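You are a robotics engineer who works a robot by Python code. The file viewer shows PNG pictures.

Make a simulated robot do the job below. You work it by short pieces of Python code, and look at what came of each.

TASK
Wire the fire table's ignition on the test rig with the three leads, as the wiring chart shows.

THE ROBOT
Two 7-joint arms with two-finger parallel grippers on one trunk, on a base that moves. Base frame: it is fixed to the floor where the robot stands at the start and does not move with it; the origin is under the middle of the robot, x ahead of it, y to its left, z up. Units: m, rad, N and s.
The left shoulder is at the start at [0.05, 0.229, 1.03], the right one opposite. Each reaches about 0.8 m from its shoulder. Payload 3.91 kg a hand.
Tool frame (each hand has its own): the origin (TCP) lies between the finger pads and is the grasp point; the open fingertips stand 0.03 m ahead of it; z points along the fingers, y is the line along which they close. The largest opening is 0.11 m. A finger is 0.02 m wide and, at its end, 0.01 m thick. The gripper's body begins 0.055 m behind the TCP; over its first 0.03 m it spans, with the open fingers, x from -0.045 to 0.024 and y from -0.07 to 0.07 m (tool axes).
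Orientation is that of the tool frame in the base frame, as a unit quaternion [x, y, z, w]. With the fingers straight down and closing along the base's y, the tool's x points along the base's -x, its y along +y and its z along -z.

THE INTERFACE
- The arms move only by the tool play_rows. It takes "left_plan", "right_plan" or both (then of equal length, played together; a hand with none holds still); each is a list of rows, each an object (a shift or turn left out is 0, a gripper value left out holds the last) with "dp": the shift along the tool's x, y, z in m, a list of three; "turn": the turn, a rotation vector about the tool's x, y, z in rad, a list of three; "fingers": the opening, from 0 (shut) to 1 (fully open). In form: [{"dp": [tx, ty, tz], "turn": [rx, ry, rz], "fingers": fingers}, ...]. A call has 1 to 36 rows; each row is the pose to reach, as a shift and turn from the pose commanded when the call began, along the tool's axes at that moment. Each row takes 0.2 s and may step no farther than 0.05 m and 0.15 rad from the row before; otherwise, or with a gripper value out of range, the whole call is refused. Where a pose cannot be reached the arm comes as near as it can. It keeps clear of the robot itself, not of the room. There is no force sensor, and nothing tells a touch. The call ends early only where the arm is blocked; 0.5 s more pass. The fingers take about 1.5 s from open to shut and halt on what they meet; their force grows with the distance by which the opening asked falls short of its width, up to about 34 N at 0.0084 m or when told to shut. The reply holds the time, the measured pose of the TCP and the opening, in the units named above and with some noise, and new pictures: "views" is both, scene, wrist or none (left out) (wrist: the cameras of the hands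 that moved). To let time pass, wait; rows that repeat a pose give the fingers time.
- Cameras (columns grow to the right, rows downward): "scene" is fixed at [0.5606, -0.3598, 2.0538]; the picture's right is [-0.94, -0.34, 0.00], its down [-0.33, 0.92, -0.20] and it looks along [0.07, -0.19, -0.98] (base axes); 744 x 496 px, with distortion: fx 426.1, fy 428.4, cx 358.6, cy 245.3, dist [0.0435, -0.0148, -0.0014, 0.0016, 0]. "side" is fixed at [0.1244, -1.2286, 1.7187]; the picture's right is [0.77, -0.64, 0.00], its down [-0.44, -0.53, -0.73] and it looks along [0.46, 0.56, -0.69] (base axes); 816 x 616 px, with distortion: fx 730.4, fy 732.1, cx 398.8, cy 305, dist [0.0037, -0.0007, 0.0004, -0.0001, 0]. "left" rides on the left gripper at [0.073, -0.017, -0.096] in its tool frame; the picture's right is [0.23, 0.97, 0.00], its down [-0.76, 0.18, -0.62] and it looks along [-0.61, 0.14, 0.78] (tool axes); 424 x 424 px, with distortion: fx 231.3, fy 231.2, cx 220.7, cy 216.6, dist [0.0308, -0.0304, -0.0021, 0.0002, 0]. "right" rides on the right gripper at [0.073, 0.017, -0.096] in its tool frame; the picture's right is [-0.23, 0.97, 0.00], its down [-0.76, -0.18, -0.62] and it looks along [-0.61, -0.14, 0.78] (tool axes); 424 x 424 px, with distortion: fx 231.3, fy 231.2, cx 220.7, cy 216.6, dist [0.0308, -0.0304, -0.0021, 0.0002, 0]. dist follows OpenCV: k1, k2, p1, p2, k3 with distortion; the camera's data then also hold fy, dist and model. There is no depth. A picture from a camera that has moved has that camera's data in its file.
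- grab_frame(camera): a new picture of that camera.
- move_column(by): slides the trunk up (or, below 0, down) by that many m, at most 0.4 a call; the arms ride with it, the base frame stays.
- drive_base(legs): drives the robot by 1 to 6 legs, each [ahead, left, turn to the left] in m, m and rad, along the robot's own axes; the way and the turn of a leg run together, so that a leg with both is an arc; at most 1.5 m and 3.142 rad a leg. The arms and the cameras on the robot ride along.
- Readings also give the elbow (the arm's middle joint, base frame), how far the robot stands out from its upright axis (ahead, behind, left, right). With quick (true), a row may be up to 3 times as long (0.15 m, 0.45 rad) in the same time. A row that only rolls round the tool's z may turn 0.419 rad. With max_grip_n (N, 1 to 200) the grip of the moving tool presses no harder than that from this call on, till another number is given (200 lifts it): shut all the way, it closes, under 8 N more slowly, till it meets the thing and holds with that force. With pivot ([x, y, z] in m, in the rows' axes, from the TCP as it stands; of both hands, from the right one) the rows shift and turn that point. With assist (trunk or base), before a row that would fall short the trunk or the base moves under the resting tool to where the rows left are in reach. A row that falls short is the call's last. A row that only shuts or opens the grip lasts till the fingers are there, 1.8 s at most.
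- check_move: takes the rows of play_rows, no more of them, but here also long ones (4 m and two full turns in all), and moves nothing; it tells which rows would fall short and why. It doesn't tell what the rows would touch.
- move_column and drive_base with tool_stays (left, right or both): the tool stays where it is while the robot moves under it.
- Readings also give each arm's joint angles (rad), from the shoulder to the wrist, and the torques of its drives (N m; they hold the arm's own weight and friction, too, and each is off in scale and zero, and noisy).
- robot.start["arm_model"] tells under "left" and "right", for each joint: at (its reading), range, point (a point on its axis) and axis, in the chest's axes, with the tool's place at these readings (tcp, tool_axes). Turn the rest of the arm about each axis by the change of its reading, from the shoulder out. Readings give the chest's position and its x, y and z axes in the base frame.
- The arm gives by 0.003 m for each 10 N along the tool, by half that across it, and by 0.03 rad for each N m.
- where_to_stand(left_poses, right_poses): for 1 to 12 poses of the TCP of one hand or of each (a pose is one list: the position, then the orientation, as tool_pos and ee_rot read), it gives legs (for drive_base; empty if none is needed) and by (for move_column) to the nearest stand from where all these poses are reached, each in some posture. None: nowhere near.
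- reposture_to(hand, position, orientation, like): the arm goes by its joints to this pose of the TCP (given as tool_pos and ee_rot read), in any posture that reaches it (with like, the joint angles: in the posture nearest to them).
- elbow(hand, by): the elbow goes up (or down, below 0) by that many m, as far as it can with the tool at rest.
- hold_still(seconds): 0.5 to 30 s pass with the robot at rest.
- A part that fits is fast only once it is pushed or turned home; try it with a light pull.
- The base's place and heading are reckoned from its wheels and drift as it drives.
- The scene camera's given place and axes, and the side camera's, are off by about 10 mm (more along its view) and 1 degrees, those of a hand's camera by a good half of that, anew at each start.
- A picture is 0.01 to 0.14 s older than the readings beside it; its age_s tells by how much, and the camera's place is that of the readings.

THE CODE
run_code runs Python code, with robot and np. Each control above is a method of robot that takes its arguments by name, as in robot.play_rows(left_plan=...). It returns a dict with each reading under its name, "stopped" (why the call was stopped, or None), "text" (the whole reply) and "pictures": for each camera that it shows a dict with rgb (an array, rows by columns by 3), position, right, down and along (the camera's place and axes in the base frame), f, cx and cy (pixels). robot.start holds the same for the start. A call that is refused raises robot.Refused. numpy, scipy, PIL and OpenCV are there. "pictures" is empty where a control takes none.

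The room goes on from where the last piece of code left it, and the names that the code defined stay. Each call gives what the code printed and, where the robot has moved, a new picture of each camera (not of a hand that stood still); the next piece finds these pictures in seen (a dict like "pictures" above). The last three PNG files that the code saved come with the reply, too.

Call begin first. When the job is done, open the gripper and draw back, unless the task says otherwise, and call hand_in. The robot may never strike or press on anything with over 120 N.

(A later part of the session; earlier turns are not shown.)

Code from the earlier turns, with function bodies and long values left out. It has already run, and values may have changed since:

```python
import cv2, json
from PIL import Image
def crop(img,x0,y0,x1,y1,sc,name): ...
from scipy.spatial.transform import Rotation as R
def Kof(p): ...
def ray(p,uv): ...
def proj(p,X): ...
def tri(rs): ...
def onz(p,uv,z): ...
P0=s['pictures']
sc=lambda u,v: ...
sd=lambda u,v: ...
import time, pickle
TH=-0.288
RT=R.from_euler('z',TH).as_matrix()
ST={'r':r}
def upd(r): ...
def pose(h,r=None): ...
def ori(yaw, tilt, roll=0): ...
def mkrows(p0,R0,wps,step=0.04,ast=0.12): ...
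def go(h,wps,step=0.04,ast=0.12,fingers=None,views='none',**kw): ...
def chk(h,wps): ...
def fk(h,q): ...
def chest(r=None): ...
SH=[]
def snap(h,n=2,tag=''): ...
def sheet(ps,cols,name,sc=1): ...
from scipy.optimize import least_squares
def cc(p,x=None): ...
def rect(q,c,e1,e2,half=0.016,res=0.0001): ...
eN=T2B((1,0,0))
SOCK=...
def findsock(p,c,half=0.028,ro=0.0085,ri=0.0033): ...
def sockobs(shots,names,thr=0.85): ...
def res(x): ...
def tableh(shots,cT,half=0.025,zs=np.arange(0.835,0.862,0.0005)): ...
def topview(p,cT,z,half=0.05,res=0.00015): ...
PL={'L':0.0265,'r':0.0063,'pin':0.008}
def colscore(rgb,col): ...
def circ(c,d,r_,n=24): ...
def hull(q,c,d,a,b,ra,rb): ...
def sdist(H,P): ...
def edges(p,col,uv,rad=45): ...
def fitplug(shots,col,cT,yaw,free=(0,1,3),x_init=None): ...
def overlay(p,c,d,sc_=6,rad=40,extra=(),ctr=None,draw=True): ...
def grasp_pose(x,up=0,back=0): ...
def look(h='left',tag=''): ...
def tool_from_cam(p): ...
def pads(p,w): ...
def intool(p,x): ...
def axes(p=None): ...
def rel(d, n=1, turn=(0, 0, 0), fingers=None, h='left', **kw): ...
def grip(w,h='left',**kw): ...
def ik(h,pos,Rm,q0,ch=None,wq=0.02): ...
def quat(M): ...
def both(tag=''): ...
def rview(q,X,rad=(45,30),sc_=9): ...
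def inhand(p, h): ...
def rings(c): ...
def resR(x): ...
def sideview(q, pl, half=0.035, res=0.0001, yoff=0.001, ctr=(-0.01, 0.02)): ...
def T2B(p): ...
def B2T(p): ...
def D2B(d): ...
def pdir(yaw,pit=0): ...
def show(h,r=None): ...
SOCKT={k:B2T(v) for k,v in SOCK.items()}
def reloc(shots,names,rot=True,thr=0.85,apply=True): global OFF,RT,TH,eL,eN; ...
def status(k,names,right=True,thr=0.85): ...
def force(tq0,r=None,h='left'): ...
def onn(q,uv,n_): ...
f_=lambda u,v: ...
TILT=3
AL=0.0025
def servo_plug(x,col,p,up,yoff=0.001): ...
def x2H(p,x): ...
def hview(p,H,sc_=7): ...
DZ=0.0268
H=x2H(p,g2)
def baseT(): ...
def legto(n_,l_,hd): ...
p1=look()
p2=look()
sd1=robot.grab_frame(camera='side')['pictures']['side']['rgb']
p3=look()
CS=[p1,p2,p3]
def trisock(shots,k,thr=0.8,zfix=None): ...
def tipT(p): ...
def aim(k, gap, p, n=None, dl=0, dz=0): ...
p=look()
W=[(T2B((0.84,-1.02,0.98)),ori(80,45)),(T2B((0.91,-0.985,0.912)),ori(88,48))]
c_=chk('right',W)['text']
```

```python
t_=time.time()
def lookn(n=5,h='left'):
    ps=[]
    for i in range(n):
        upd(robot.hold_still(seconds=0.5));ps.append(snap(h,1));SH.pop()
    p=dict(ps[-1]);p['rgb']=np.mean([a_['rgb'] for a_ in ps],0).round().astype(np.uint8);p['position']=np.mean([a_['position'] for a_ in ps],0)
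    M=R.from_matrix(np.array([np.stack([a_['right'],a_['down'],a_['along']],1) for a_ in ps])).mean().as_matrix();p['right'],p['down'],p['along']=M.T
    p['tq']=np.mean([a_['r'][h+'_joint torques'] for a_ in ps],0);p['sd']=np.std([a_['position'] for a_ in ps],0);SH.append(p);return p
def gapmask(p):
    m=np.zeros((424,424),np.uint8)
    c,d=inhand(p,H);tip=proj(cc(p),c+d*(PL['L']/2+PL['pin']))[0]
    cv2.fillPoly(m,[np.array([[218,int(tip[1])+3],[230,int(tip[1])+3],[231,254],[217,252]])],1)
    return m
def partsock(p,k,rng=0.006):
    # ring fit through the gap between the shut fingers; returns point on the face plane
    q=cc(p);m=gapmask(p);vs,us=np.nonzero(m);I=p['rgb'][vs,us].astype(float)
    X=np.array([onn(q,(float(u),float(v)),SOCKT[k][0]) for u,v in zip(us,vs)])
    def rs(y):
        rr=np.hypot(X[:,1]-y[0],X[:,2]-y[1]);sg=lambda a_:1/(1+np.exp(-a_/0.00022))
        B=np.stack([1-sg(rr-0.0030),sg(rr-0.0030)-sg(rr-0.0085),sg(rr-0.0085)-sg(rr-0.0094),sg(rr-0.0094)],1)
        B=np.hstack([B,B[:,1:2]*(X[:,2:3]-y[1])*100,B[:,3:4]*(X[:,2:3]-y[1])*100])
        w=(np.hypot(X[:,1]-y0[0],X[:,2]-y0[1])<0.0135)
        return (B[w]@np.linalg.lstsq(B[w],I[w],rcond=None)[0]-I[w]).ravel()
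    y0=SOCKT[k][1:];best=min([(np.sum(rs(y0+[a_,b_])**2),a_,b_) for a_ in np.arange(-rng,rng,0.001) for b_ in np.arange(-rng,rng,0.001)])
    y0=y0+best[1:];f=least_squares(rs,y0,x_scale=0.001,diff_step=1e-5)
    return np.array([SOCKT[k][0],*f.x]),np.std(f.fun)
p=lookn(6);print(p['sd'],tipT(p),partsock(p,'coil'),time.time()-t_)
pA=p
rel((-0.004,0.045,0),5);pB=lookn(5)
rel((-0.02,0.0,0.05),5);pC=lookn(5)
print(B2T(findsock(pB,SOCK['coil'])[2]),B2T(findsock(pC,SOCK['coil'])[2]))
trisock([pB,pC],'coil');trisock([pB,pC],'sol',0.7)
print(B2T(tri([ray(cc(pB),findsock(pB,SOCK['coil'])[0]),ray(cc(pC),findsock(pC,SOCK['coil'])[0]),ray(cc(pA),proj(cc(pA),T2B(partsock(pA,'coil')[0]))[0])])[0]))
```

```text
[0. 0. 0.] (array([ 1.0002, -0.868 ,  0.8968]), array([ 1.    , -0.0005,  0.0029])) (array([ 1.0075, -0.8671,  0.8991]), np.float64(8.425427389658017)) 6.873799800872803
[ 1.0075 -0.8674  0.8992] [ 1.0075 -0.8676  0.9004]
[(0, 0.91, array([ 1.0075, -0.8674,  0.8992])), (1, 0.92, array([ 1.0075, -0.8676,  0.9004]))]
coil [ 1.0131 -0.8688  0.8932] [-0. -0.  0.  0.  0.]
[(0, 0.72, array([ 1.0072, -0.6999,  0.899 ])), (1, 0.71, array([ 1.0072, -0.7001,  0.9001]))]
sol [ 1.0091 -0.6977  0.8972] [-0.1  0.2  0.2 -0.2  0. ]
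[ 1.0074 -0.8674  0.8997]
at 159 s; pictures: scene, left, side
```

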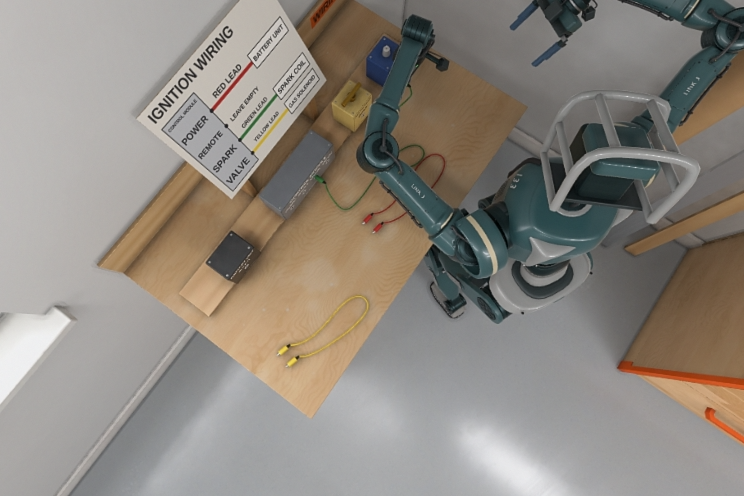

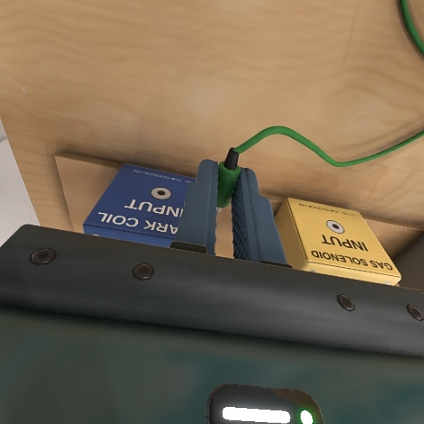

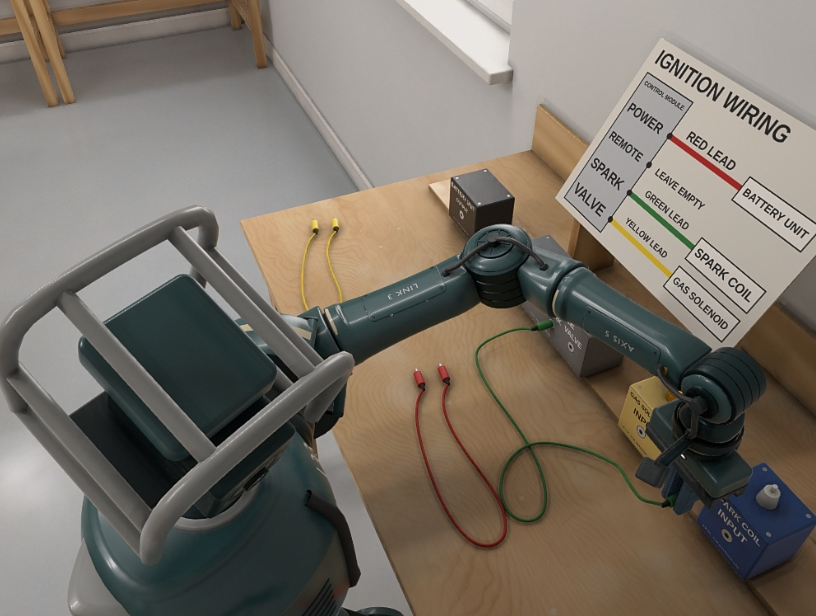

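```python
SOCKT['coil']=np.array([1.009,-0.8676,0.8974]);SOCKT['sol']=np.array([1.0085,-0.6985,0.8973])
for k in SOCK:SOCK[k]=T2B(SOCKT[k])
def seen_err(p,k,dz):
    # socket minus tip from the picture, given the height difference dz
    X,e=partsock(p,k);tip,d=tipT(p);q=cc(p)
    S=B2T(onz(q,proj(q,T2B(X))[0],tip[2]+dz));return S-tip,S,e
def lineup(k,gap0=0.018):
    p=look();aim(k,gap0,p);ps=[];dzs=[]
    for i in range(4):
        if i: rel((0.003,0,0),2)
        p=look();ps.append(p);dzs.append(SOCKT[k][2]-tipT(p)[0][2])
    dz=np.mean(dzs);print('dz',np.round(np.array(dzs)*1000,1))
    for p in ps: e,S,r_=seen_err(p,k,dz);print((e*1000).round(1),S,round(r_,1),tipT(p)[1])
    rel((e[0]-0.006,e[1],dz),2);p=look();e,S,r_=seen_err(p,k,0);print('now',(e*1000).round(1),'z by pose',round((SOCKT[k][2]-tipT(p)[0][2])*1000,1),S)
    SOCKT[k][:2]=S[:2];SOCK[k]=T2B(SOCKT[k]);c,d=inhand(p,H)
    sheet([overlay(p,c,d,7,50,rings(T2B(S)),ctr=(224,195)),overlay(p,c,d,7,50,ctr=(224,195),draw=False)],2,'a.png')
    return e,p
e,p=lineup('coil');tq0=np.array(ST['r']['left_joint torques'])
```

```text
dz [-0.4 -1.3 -0.7 -0.4]
[19.2  1.  -0.7] [ 1.0082 -0.8679  0.8971] 5.8 [ 1.     -0.0011 -0.0044]
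[16.8  0.3 -0.7] [ 1.0095 -0.8676  0.898 ] 5.4 [ 1.     -0.0007 -0.0042]
[14.9  0.9 -0.7] [ 1.0101 -0.8668  0.8974] 6.2 [ 1.     -0.0018 -0.0033]
[11.1  1.3 -0.7] [ 1.0092 -0.8678  0.8971] 8.2 [ 1.     -0.0016 -0.0033]
now [5.5 0.2 0. ] z by pose -0.1 [ 1.0098 -0.8665  0.8975]
at 166 s; pictures: scene, left, side, a.png
```

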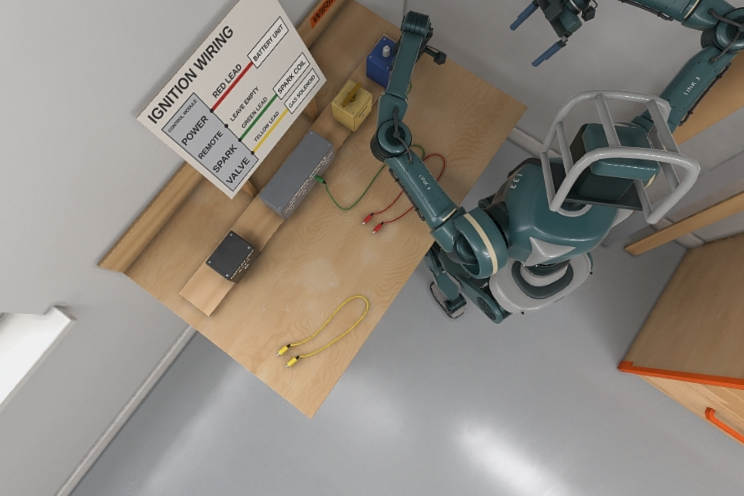

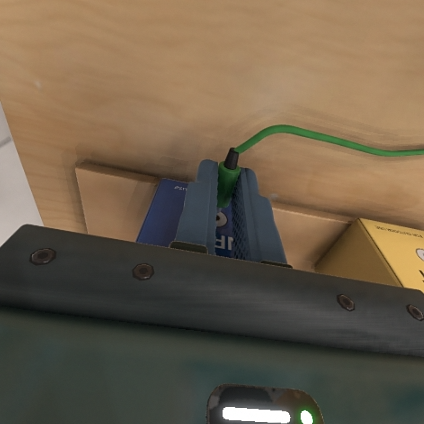

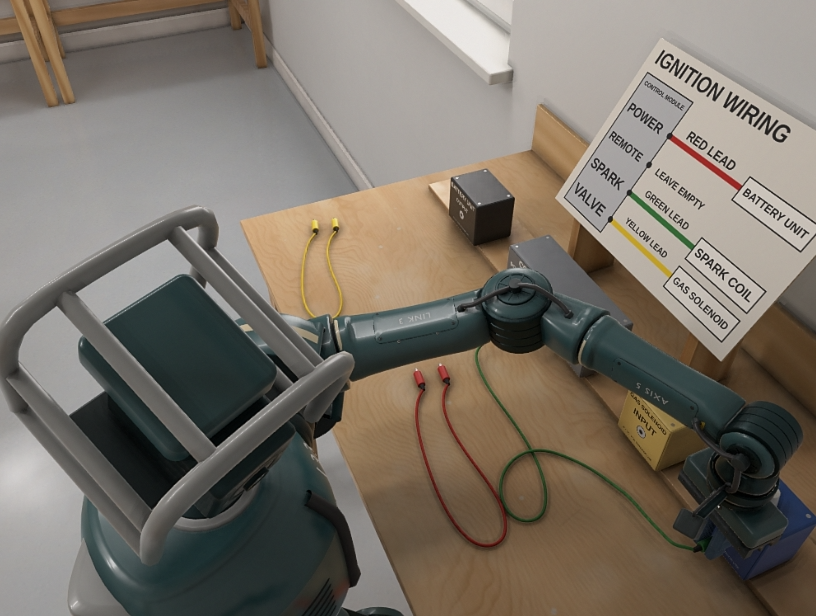

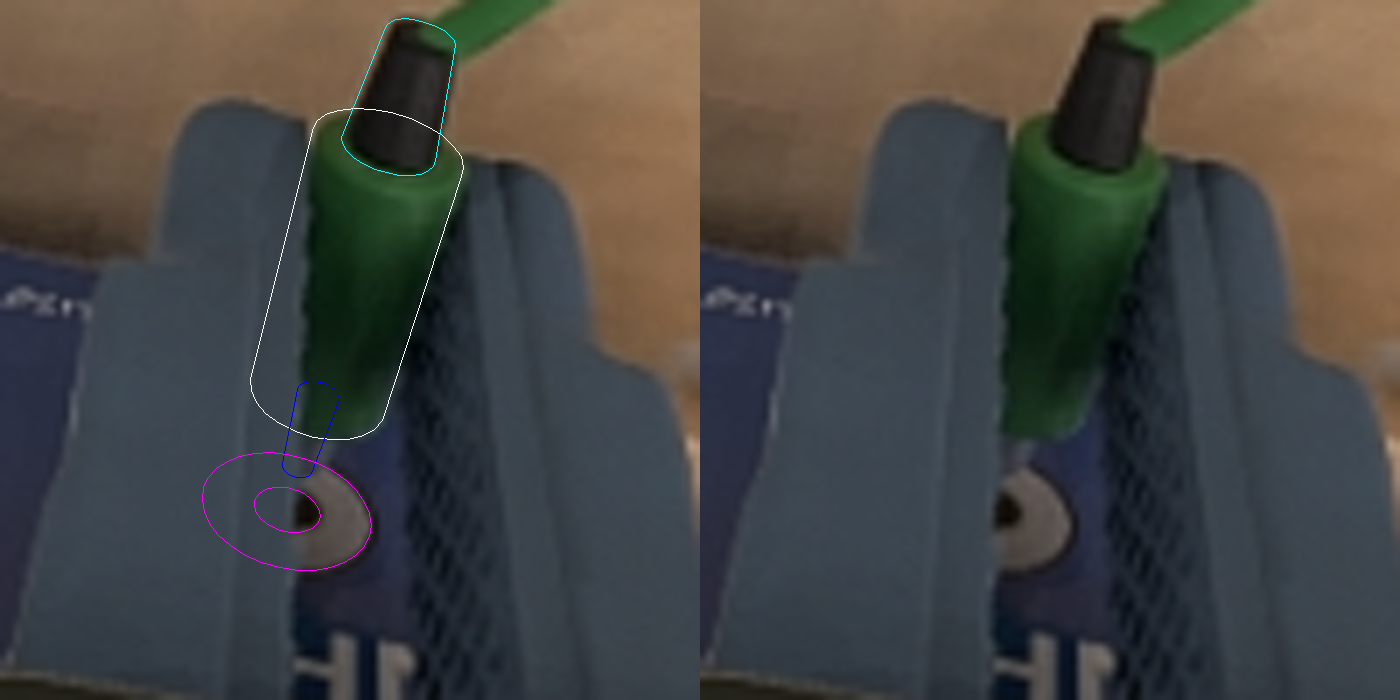

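```python
def pstat(k):
    p=look();tip,d=tipT(p);F=force(tq0);dep=(tip[0]-SOCKT[k][0])*1000
    print('depth %.1f'%dep,'lat/z',((SOCKT[k]-tip)[1:]*1000).round(1),'F',F,'w',ST['r']['left_gripper_width']);return dep,F,p
def push(k,gap):
    rel((gap+0.002,0,0),4);dep,F,p=pstat(k)
    for i in range(9):
        if F[0]>17 or (F[0]>7 and dep<2): break
        rel((0.0025,0,0),2);dep,F,p=pstat(k)
    c,d=inhand(p,H);sheet([overlay(p,c,d,7,50,rings(SOCK[k]),ctr=(224,195)),overlay(p,c,d,7,50,ctr=(224,195),draw=False)],2,'a.png')
    return dep,F
dep,F=push('coil',e[0])
```

```text
depth 0.4 lat/z [1.1 0.8] F [ 1.6 -1.6  1.2] w 0.0114
depth 2.2 lat/z [ 0.2 -1.1] F [ 3.6 -2.7  1.5] w 0.0114
depth 2.8 lat/z [0.7 0.3] F [ 6.8 -3.8  1.5] w 0.0114
depth 5.3 lat/z [1.1 0.7] F [ 9.5 -4.  -0.1] w 0.0114
depth 7.2 lat/z [ 1.2 -0.2] F [ 8.8 -3.4 -0.1] w 0.0114
depth 10.4 lat/z [-0.1 -0. ] F [ 9.9 -4.4  1.2] w 0.0114
depth 9.0 lat/z [ 1.5 -0.3] F [16.9 -5.6 -0.3] w 0.0114
depth 8.1 lat/z [1.3 0.7] F [21.3 -6.2 -0.3] w 0.0114
at 176 s; pictures: scene, left, side, a.png
```

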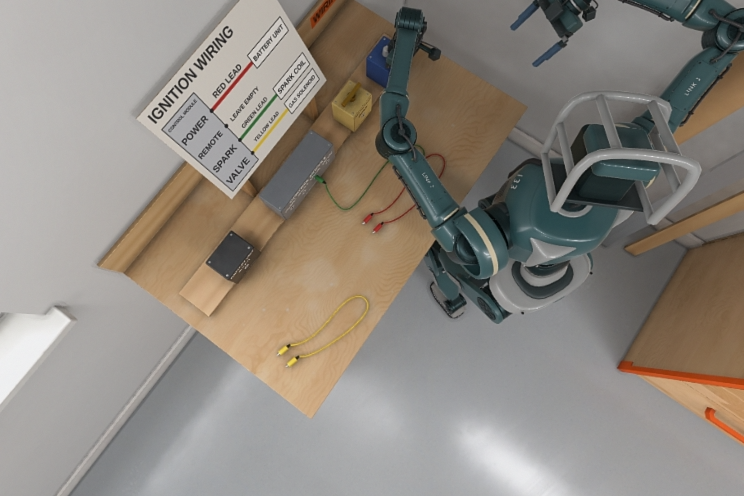

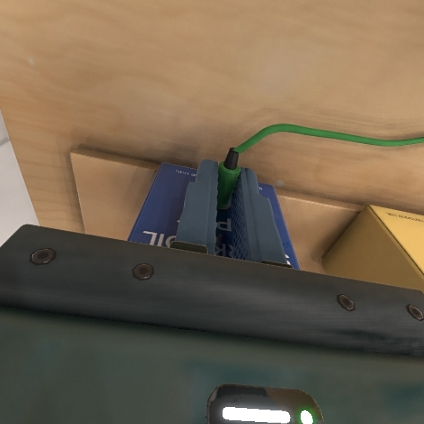

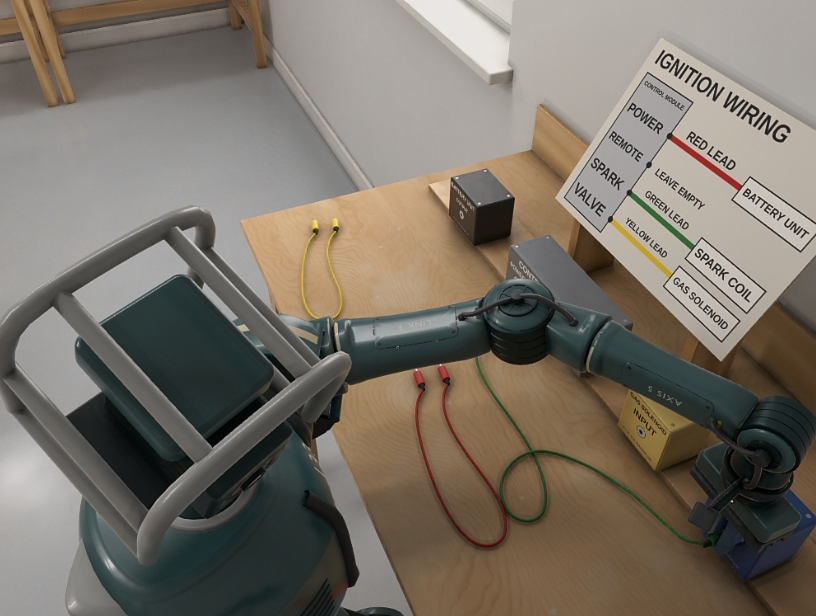

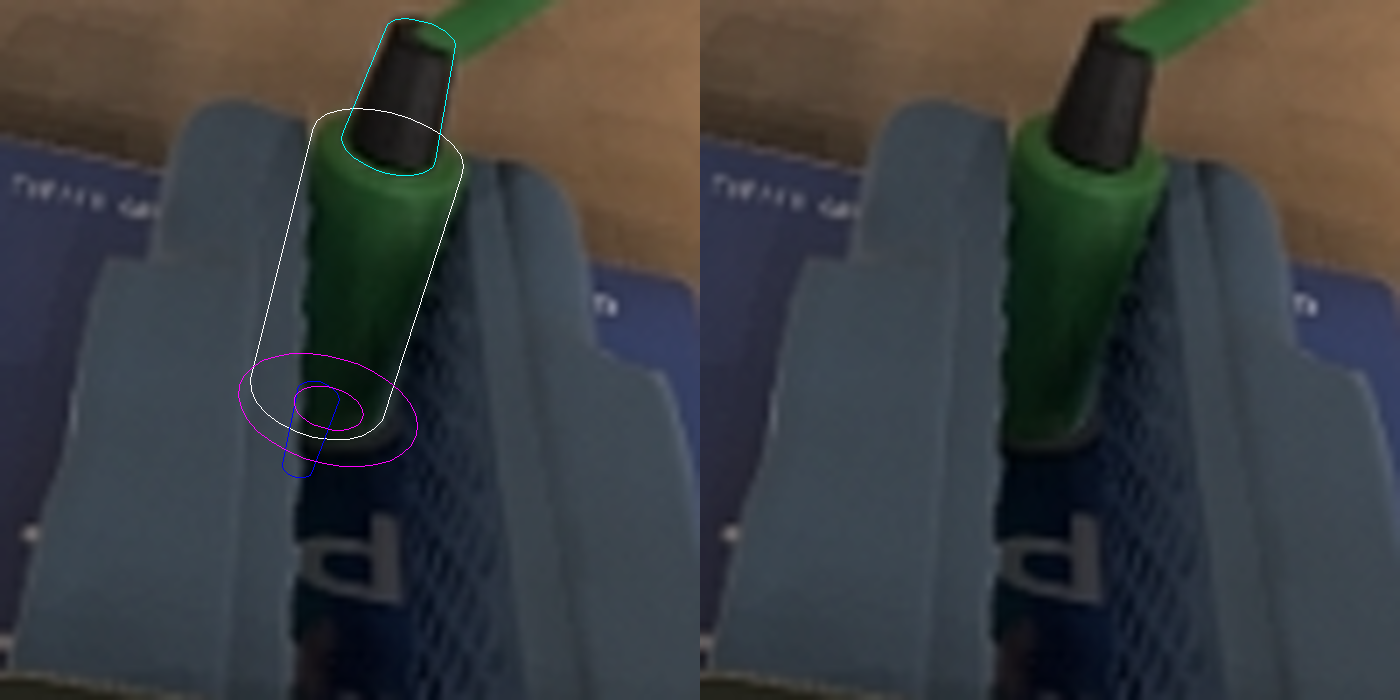

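```python
def finish(k,F):
    rel((-F[0]*0.00048,0,0),5);dep,F,p=pstat(k)
    rel((-(F[0]+4)*0.00048,0,0),2);dep,F,p=pstat(k);t1=overlay(p,*inhand(p,H),6,45,ctr=(224,195),draw=False)
    rel(((12-F[0])*0.00048,0,0),4);dep,F,p=pstat(k)
    rel(((1.5-F[0])*0.00048,0,0),3);dep,F,p=pstat(k)
    grip(0.028);rel((-0.006,0,0.04),4);p=look();c=SOCK[k]-eN*0.013
    sheet([t1,overlay(p,c,eN,6,45),overlay(p,c,eN,6,45,draw=False)],3,'a.png')
finish('coil',F);show('left')
```

```text
depth 8.9 lat/z [ 1.2 -0.4] F [0.4 0.4 2.3] w 0.0114
depth 7.7 lat/z [-0.2  1. ] F [-3.   0.8  2.4] w 0.0114
depth 8.9 lat/z [1.2 1.6] F [10.  -3.2  1.6] w 0.0114
depth 10.3 lat/z [1.5 0.7] F [ 2.8 -1.3  2. ] w 0.0114
left T [ 0.9893 -0.8673  0.9647] z [ 0.0401  0.0017 -0.9992] -x [ 0.9992 -0.0018  0.0401] w 0.0281 q [1.848, 0.168, -1.682, 0.883, -1.358, 1.681, -1.997] elb [ 0.8428 -0.604   1.115 ] t 184.0
at 184 s; pictures: scene, left, side, a.png
```

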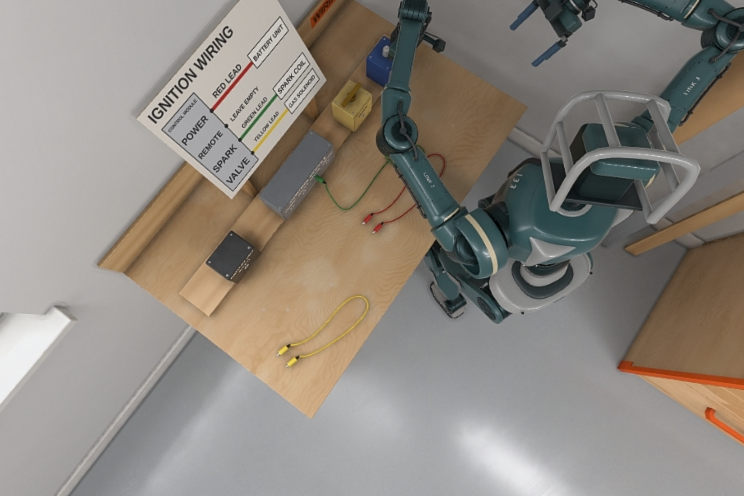

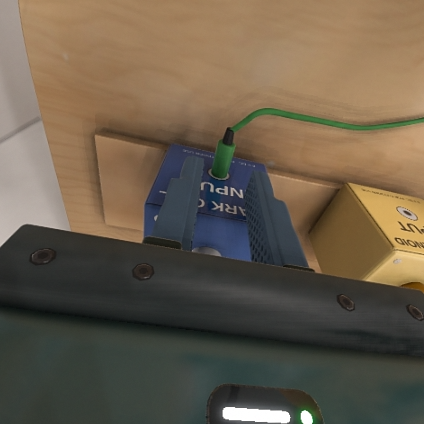

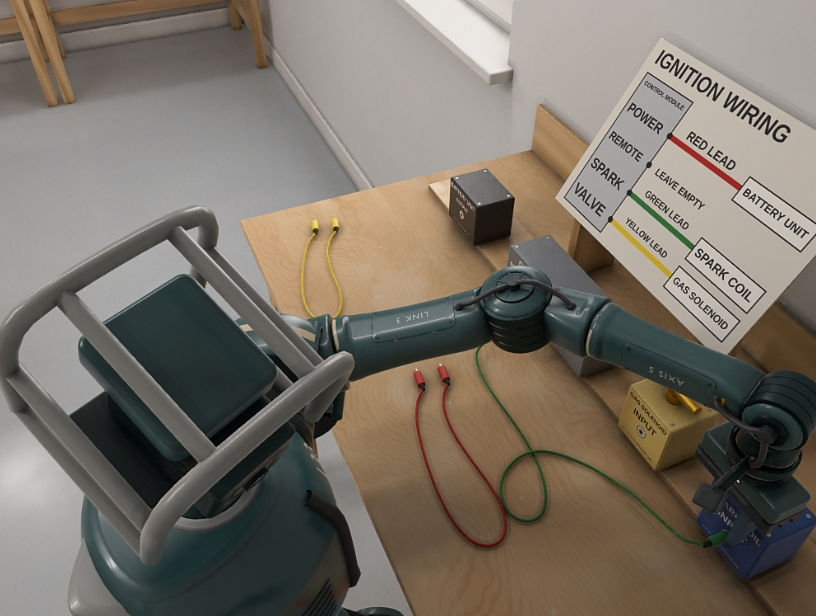

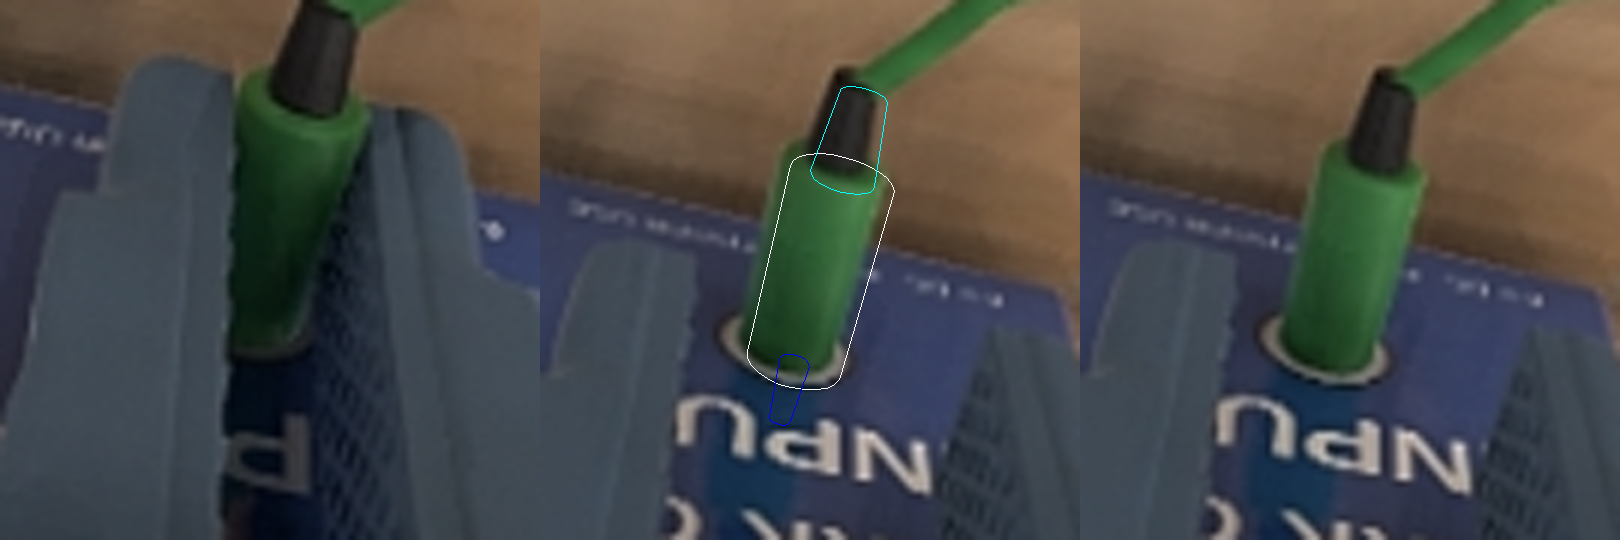

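```python
go('left',[(T2B((0.94,-0.85,1.0)),ori(0,5)),(T2B((0.87,-0.76,1.0)),ori(-20,12))]);show('left')
b,h_=baseT();d=[0.425-b[0],-0.465-b[1]]
r=upd(robot.drive_base(legs=[[0,0,float(-h_)],[float(d[0]),float(d[1]),0]]));print(baseT());show('left');show('right')
go('left',[(T2B((0.92,-0.39,0.97)),ori(0,20))]);pa=look()
go('left',[(T2B((0.92,-0.43,0.97)),ori(0,20))]);pb=look()
reloc([pa,pb],['power','remote','valve'])
```

```text
left T [ 0.8694 -0.7605  1.0005] z [ 0.2086 -0.0701 -0.9755] -x [ 0.9172 -0.3322  0.2199] w 0.0281 q [2.032, 0.653, -1.611, 1.876, -1.365, 1.635, -1.833] elb [ 0.8423 -0.4505  1.1401] t 185.6
(array([ 0.4197, -0.4626]), np.float64(0.001127783069648558))
left T [ 0.8578 -0.3291  1.0004] z [ 0.2144  0.0226 -0.9765] -x [0.9724 0.089  0.2155] w 0.0281 q [2.032, 0.651, -1.613, 1.874, -1.361, 1.637, -1.833] elb [ 0.6987 -0.057   1.1406] t 189.4
right T [ 0.8574 -0.6666  1.0414] z [ 0.0459  0.6458 -0.7621] -x [0.0555 0.7601 0.6475] w 0.1098 q [-0.539, 2.197, 0.707, 1.756, -0.429, 1.154, 2.056] elb [ 0.5838 -0.9315  1.1844] t 189.4
[(0, 'valve', 0.9), (1, 'remote', 0.92), (1, 'valve', 0.91)]
shift T [ 0.0016 -0.0003 -0.0004] rot -0.009679751741729043 res [-0.9  0.7 -0.1 -0.1  1.  -0.4 -0.3 -0.2]
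at 192 s; pictures: scene, right, left, side
```

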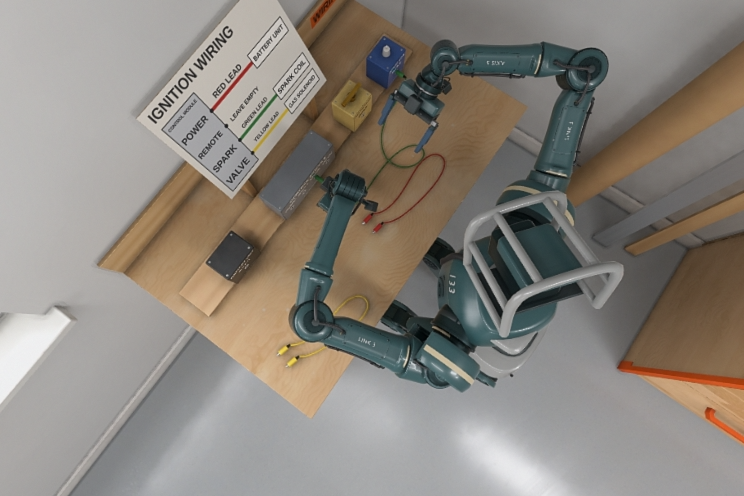

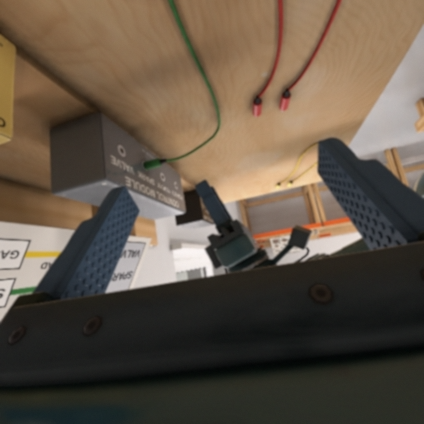

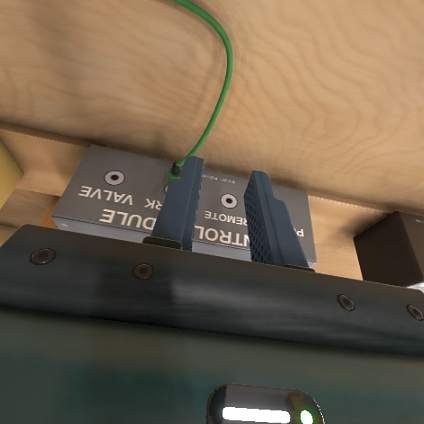

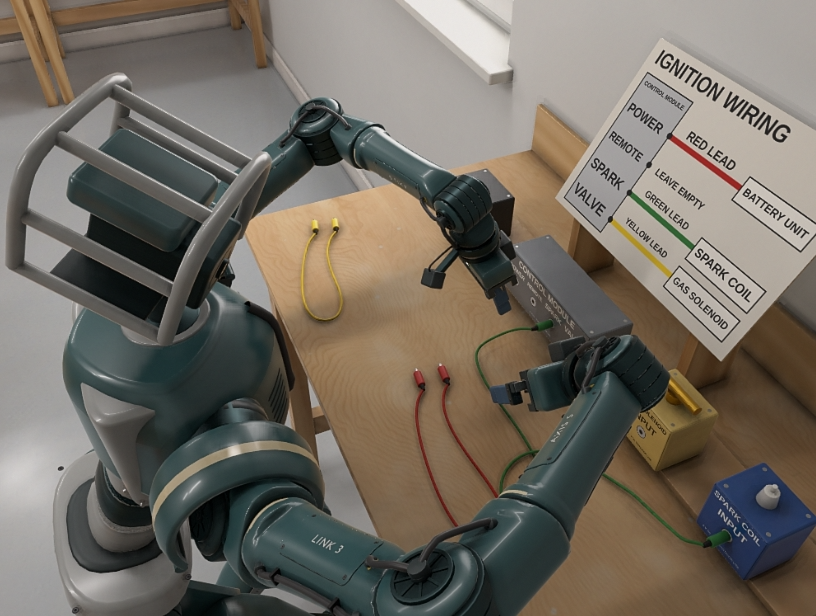

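```python
go('right',[(T2B((0.78,-0.82,1.09)),ori(80,30))]);show('right')
go('left',[(T2B((0.90,-0.27,0.96)),ori(0,20))]);pc=look()
reloc([pa,pb,pc],['power','remote','valve','bat']);print(TH)
r1=np.array([0.8207,-0.4635,0,1.43])
go('left',[(T2B((0.84,-0.42,0.96)),ori(60,TILT)),grasp_pose(r1,0.03)]);p=look();show('left')
r1,e,n_=fitplug([p],'red',r1[:2],r1[3]);print(r1,e,n_,intool(p,r1))
sheet([overlay(p,T2B(r1[:3]),pdir(r1[3]),6,60,pads(p,ST['r']['left_gripper_width']))],1,'a.png')
```

```text
right T [ 0.7788 -0.8197  1.0893] z [ 0.0931  0.4961 -0.8633] -x [0.1537 0.8495 0.5048] w 0.1098 q [-0.035, 1.874, 0.515, 1.73, -0.707, 1.672, 2.204] elb [ 0.4929 -0.9893  1.1312] t 193.5
[(0, 'valve', 0.91), (1, 'remote', 0.93), (1, 'valve', 0.92), (2, 'power', 0.93), (2, 'remote', 0.93), (2, 'bat', 0.97)]
shift T [-0.0015  0.0004 -0.0003] rot 0.0114906900803632 res [-0.6  0.9  0.6 -0.7  1.4 -0.3 -0.3 -0.  -0.6  0.2 -0.5 -0.  -0.2  0.3]
-0.2833168447310144
left T [ 0.8202 -0.4655  0.9074] z [ 0.0087  0.0559 -0.9984] -x [0.138  0.9888 0.0566] w 0.0281 q [1.913, 0.218, -1.737, 1.703, -1.265, 1.499, -0.272] elb [ 0.7621 -0.1836  1.1288] t 199.2
[ 0.8208 -0.4623  0.8531  1.4363  0.      0.026   0.0064] 0.20990549912886103 [106] (array([ 0.0032,  0.0007, -0.0543]), np.float64(0.2037057653964191))
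at 199 s; pictures: scene, right, left, side, a.png
```

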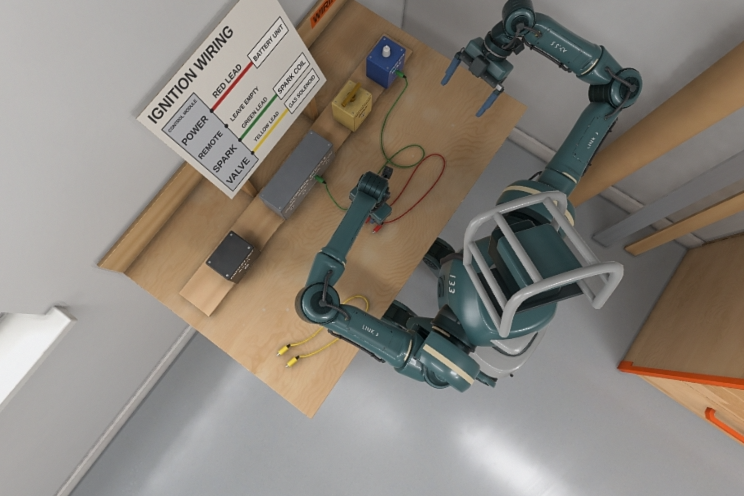

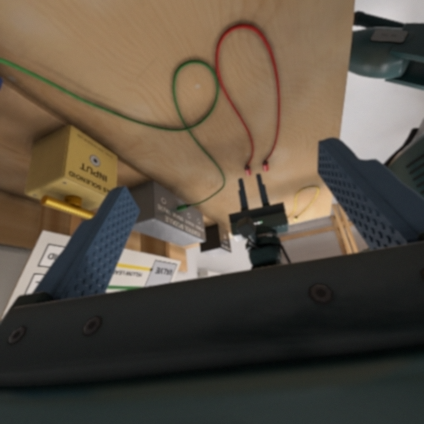

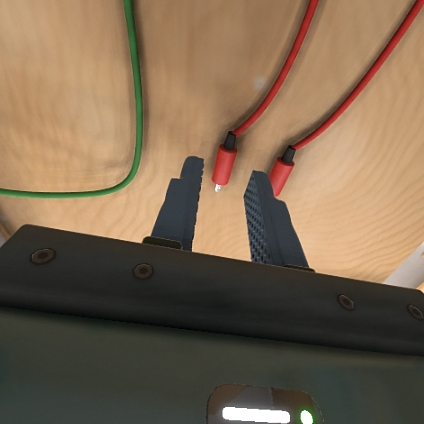

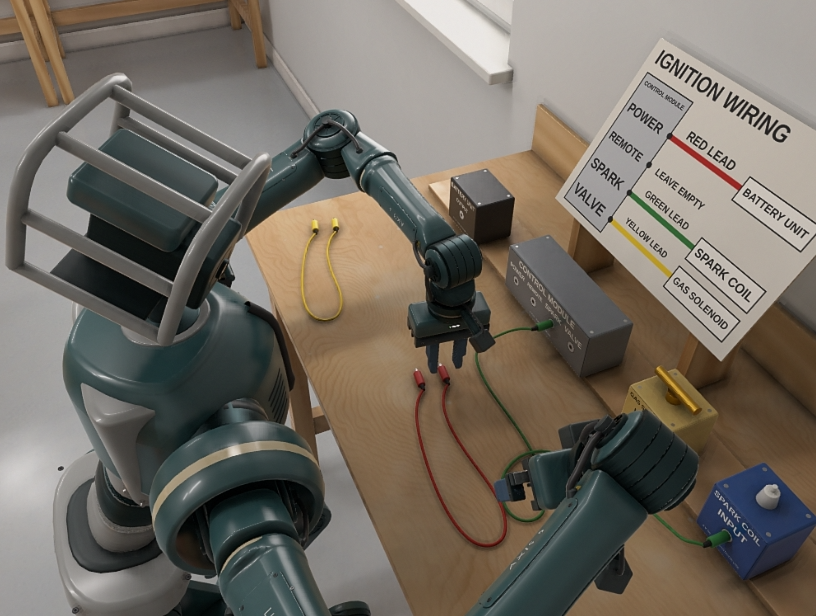

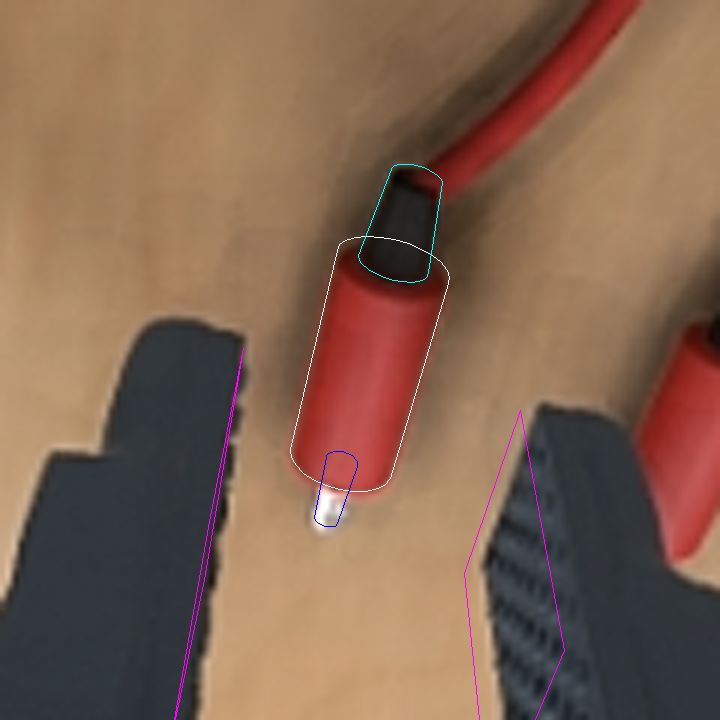

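```python
def pick(x,col,p):
    global H
    zs=[];down=0.0
    for up in(0.009,0.005,0.0025,0.0):
        v,a_=intool(p,x)
        if up<0.009: zs.append(-v[2]+down)          # height above the plug, referred to the start
        hgt=(np.mean(zs)-down) if zs else -v[2]
        dz=hgt-DZ-up;d=np.array([v[0]-AL,v[1]-0.001,-dz]);down+=dz
        rel(d,max(2,int(np.linalg.norm(d)/0.008)+1),turn=(0,0,np.radians(a_)));p=look()
        x,e,n_=fitplug([p],col,x[:2],x[3]);print('fit',x[:4],round(e,2),n_,intool(p,x),ST['r']['left_joint torques'])
    zs.append(-intool(p,x)[0][2]+down);hgt=np.mean(zs)-down;print('heights',(np.array(zs)-down).round(4))
    x0=x.copy();x0[2]=x[2]-(hgt+intool(p,x)[0][2])
    x0,e,n_=fitplug([p],col,None,0,x_init=x0)
    H=x2H(p,x0);print('H',H);t0=hview(p,H);H[1]=0.001
    grip(0);p=look();t1=hview(p,H);print(ST['r']['left_joint torques'],ST['r']['left_gripper_width'])
    rel((0,0,0.04),4);p=look();t2=hview(p,H);show('left')
    sheet([t0[0],t1[0],t2[0]],3,'a.png');return p
p=pick(r1,'red',p)
```

```text
fit [ 0.82   -0.4634  0.8531  1.4269] 0.23 [113] (array([ 0.0018,  0.0016, -0.0348]), np.float64(-0.24760260359425332)) [13.14, 0.99, 5.77, -1.98, 0.02, 0.02, 0.01]
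fit [ 0.8206 -0.4622  0.8531  1.4251] 0.24 [116] (array([ 0.0032,  0.001 , -0.0335]), np.float64(-0.32408939286278665)) [13.01, 0.44, 5.77, -2.03, 0.02, 0.03, 0.01]
fit [ 0.8205 -0.4614  0.8531  1.4288] 0.25 [117] (array([ 0.0034,  0.001 , -0.0299]), np.float64(0.3699035023334204)) [13.21, 0.9, 5.83, -1.95, 0.03, 0.04, 0.01]
fit [ 0.8197 -0.462   0.8531  1.4241] 0.28 [117] (array([ 0.0014,  0.0013, -0.0271]), np.float64(-0.5118250418930452)) [13.18, 0.07, 5.87, -1.94, 0.03, 0.02, 0.0]
heights [0.0258 0.0274 0.0272 0.0271]
H [ 0.0002  0.0013  0.0269 -0.0576  0.    ]
[12.78, 0.57, 5.77, -1.95, 0.04, 0.03, 0.02] 0.0115
left T [ 0.8208 -0.4641  0.9201] z [ 0.01    0.0574 -0.9983] -x [0.1379 0.9887 0.0583] w 0.0115 q [1.936, 0.222, -1.728, 1.696, -1.243, 1.513, -0.283] elb [ 0.755  -0.1839  1.1394] t 207.3
at 207 s; pictures: scene, left, side, a.png
```

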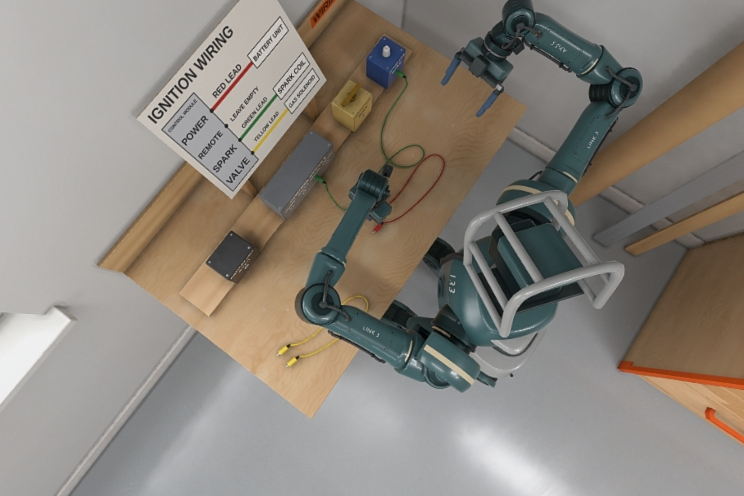

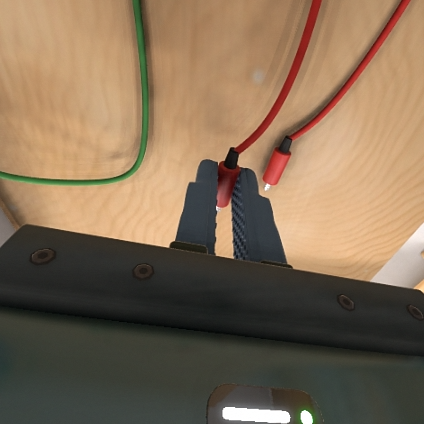

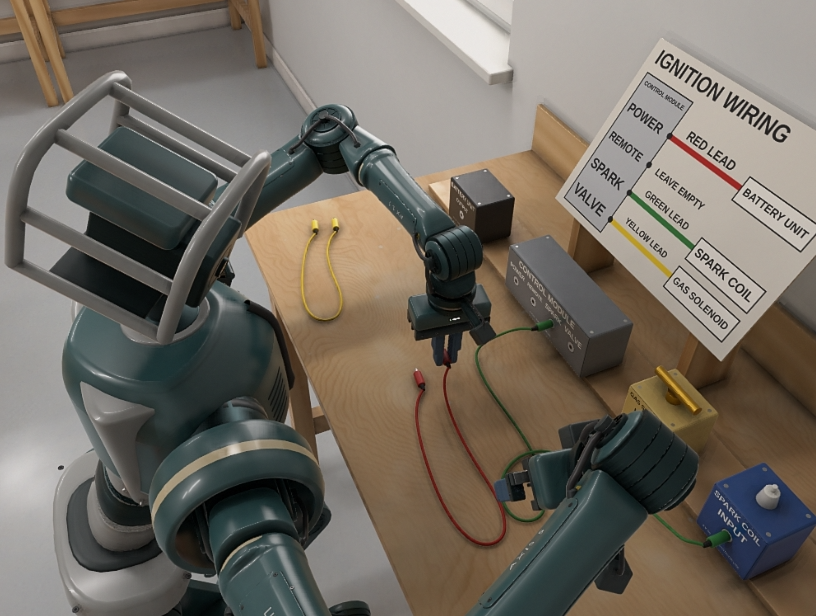

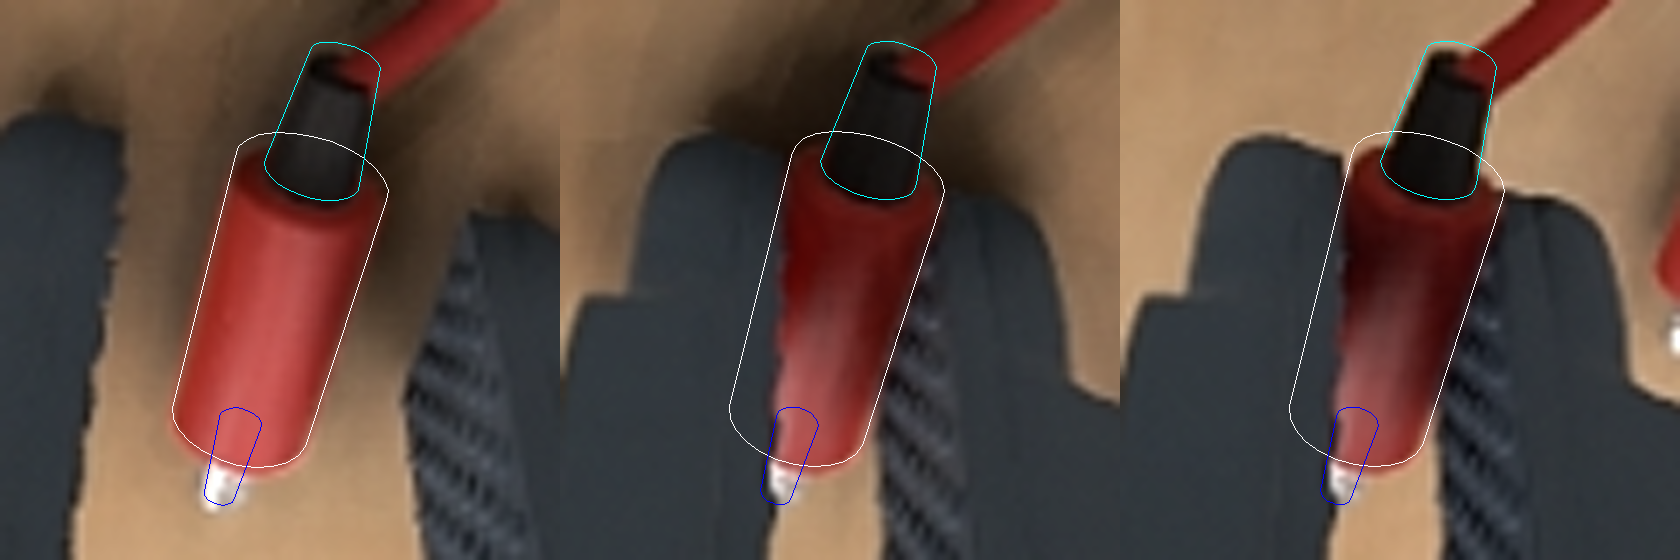

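```python
H[0]=-0.0006
go('left',[(T2B((0.84,-0.39,0.93)),ori(60,TILT)),(T2B((0.92,-0.355,0.928)),ori(0,TILT))],step=0.02,ast=0.08);show('left')
e,p=lineup('power');tq0=np.array(ST['r']['left_joint torques']);show('left')
```

```text
left T [ 0.92   -0.3556  0.9282] z [ 0.0464  0.0007 -0.9989] -x [0.9989 0.0063 0.0464] w 0.0115 q [1.831, 0.478, -1.648, 1.529, -1.384, 1.6, -2.093] elb [ 0.7479 -0.1057  1.0967] t 211.5
dz [-0.8 -0.6 -0.5  0.4]
[20.1  2.5 -0.4] [ 1.0069 -0.3543  0.8974] 6.6 [ 1.     -0.0041  0.0011]
[16.7  2.5 -0.4] [ 1.0089 -0.3534  0.8971] 7.2 [ 1.     -0.003   0.0024]
[13.   1.9 -0.4] [ 1.008  -0.3533  0.897 ] 6.4 [ 1.     -0.0039  0.0008]
[11.5  2.4 -0.4] [ 1.009  -0.3541  0.8962] 6.3 [ 1.     -0.002   0.0014]
now [ 5.9 -0.5  0. ] z by pose 1.0 [ 1.0089 -0.3536  0.8959]
left T [ 0.9779 -0.353   0.9228] z [ 0.0605  0.0004 -0.9982] -x [ 0.9982 -0.0039  0.0605] w 0.0115 q [1.791, 0.37, -1.653, 1.244, -1.421, 1.595, -2.276] elb [ 0.7591 -0.1364  1.091 ] t 218.9
at 219 s; pictures: scene, left, side, a.png
```

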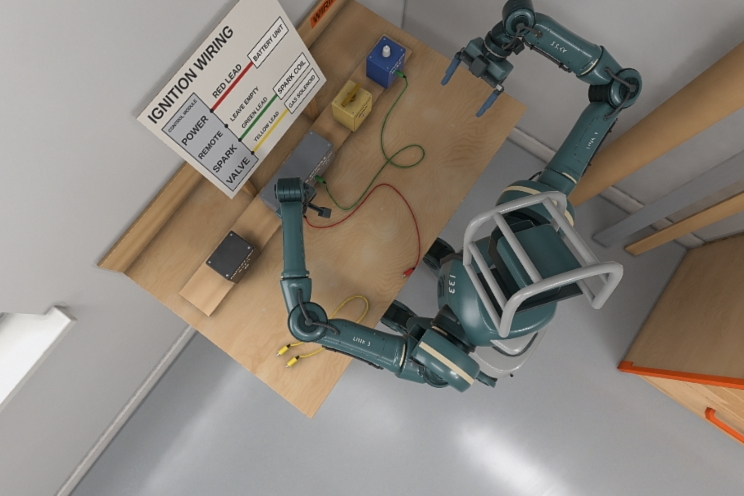

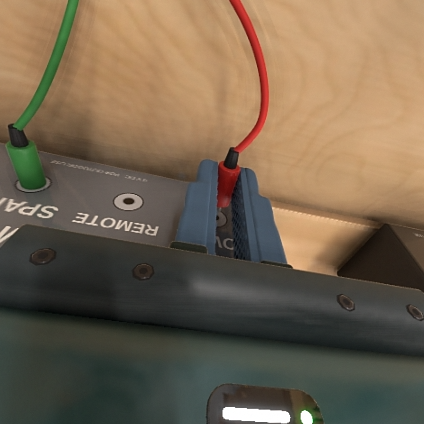

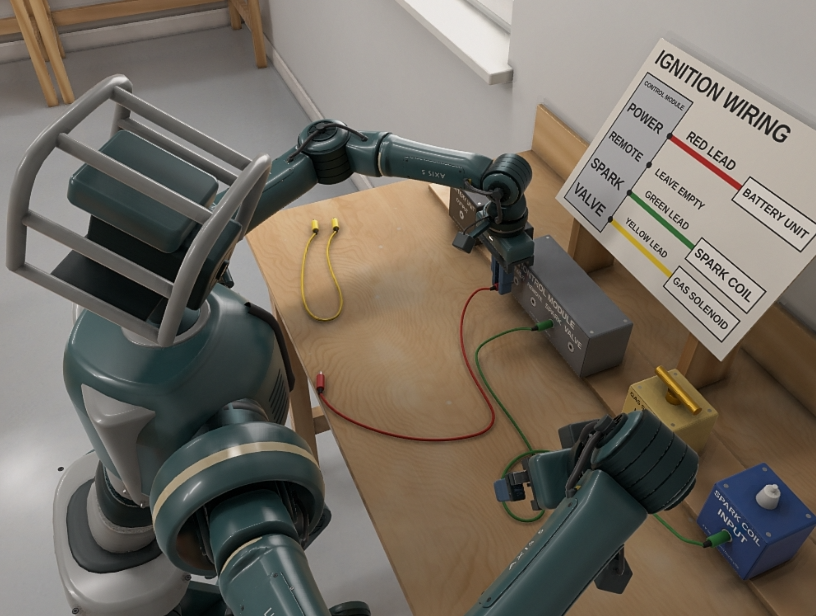

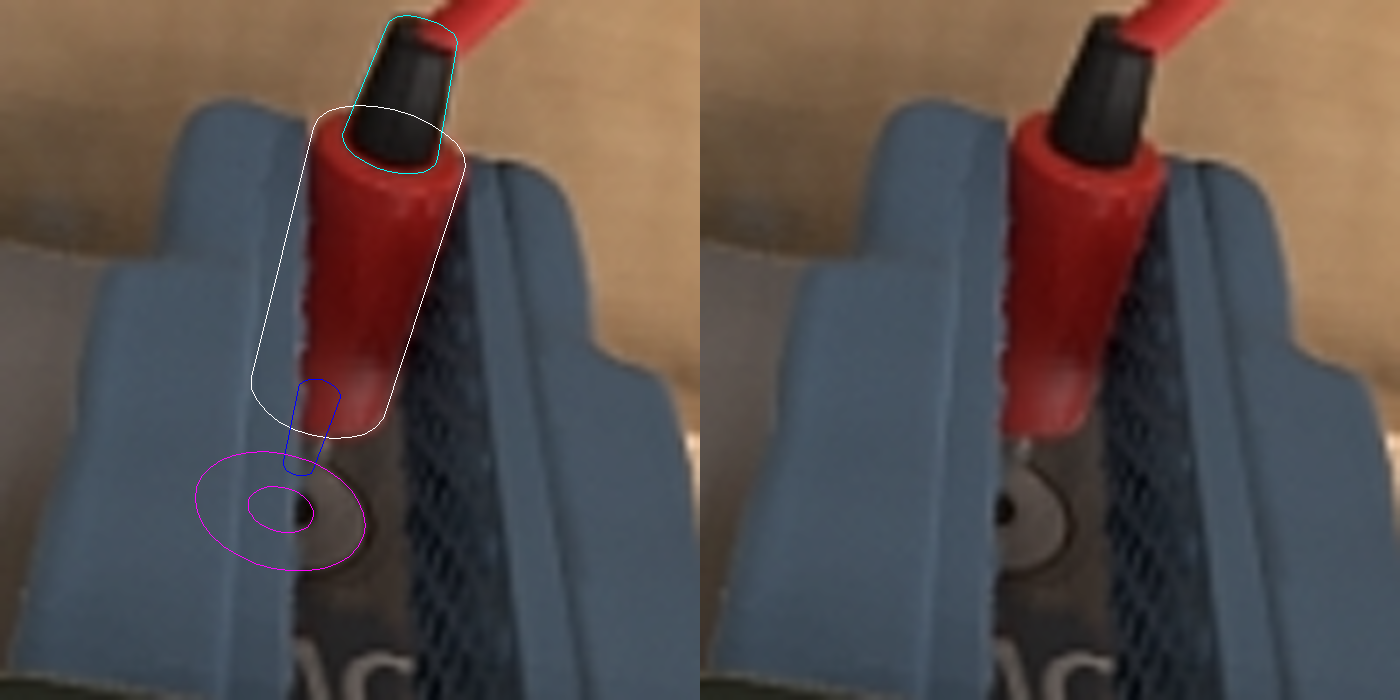

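```python
s1=robot.grab_frame(camera='scene')['pictures']['scene'];s2=robot.grab_frame(camera='side')['pictures']['side']
upd(robot.hold_still(seconds=2))
s3=robot.grab_frame(camera='scene')['pictures']['scene'];s4=robot.grab_frame(camera='side')['pictures']['side']
sheet([s1['rgb'][240:300,380:440],s3['rgb'][240:300,380:440],s2['rgb'][355:415,290:350],s4['rgb'][355:415,290:350]],2,'a.png',8)
print(B2T(onz(P0['scene'],(408.5,272),0.853)),B2T(onz(P0['scene'],(378,227.5),0.853)))
```

```text
[ 0.6274 -0.407   0.853 ] [ 0.7727 -0.461   0.853 ]
at 221 s; pictures: scene, side, a.png
```

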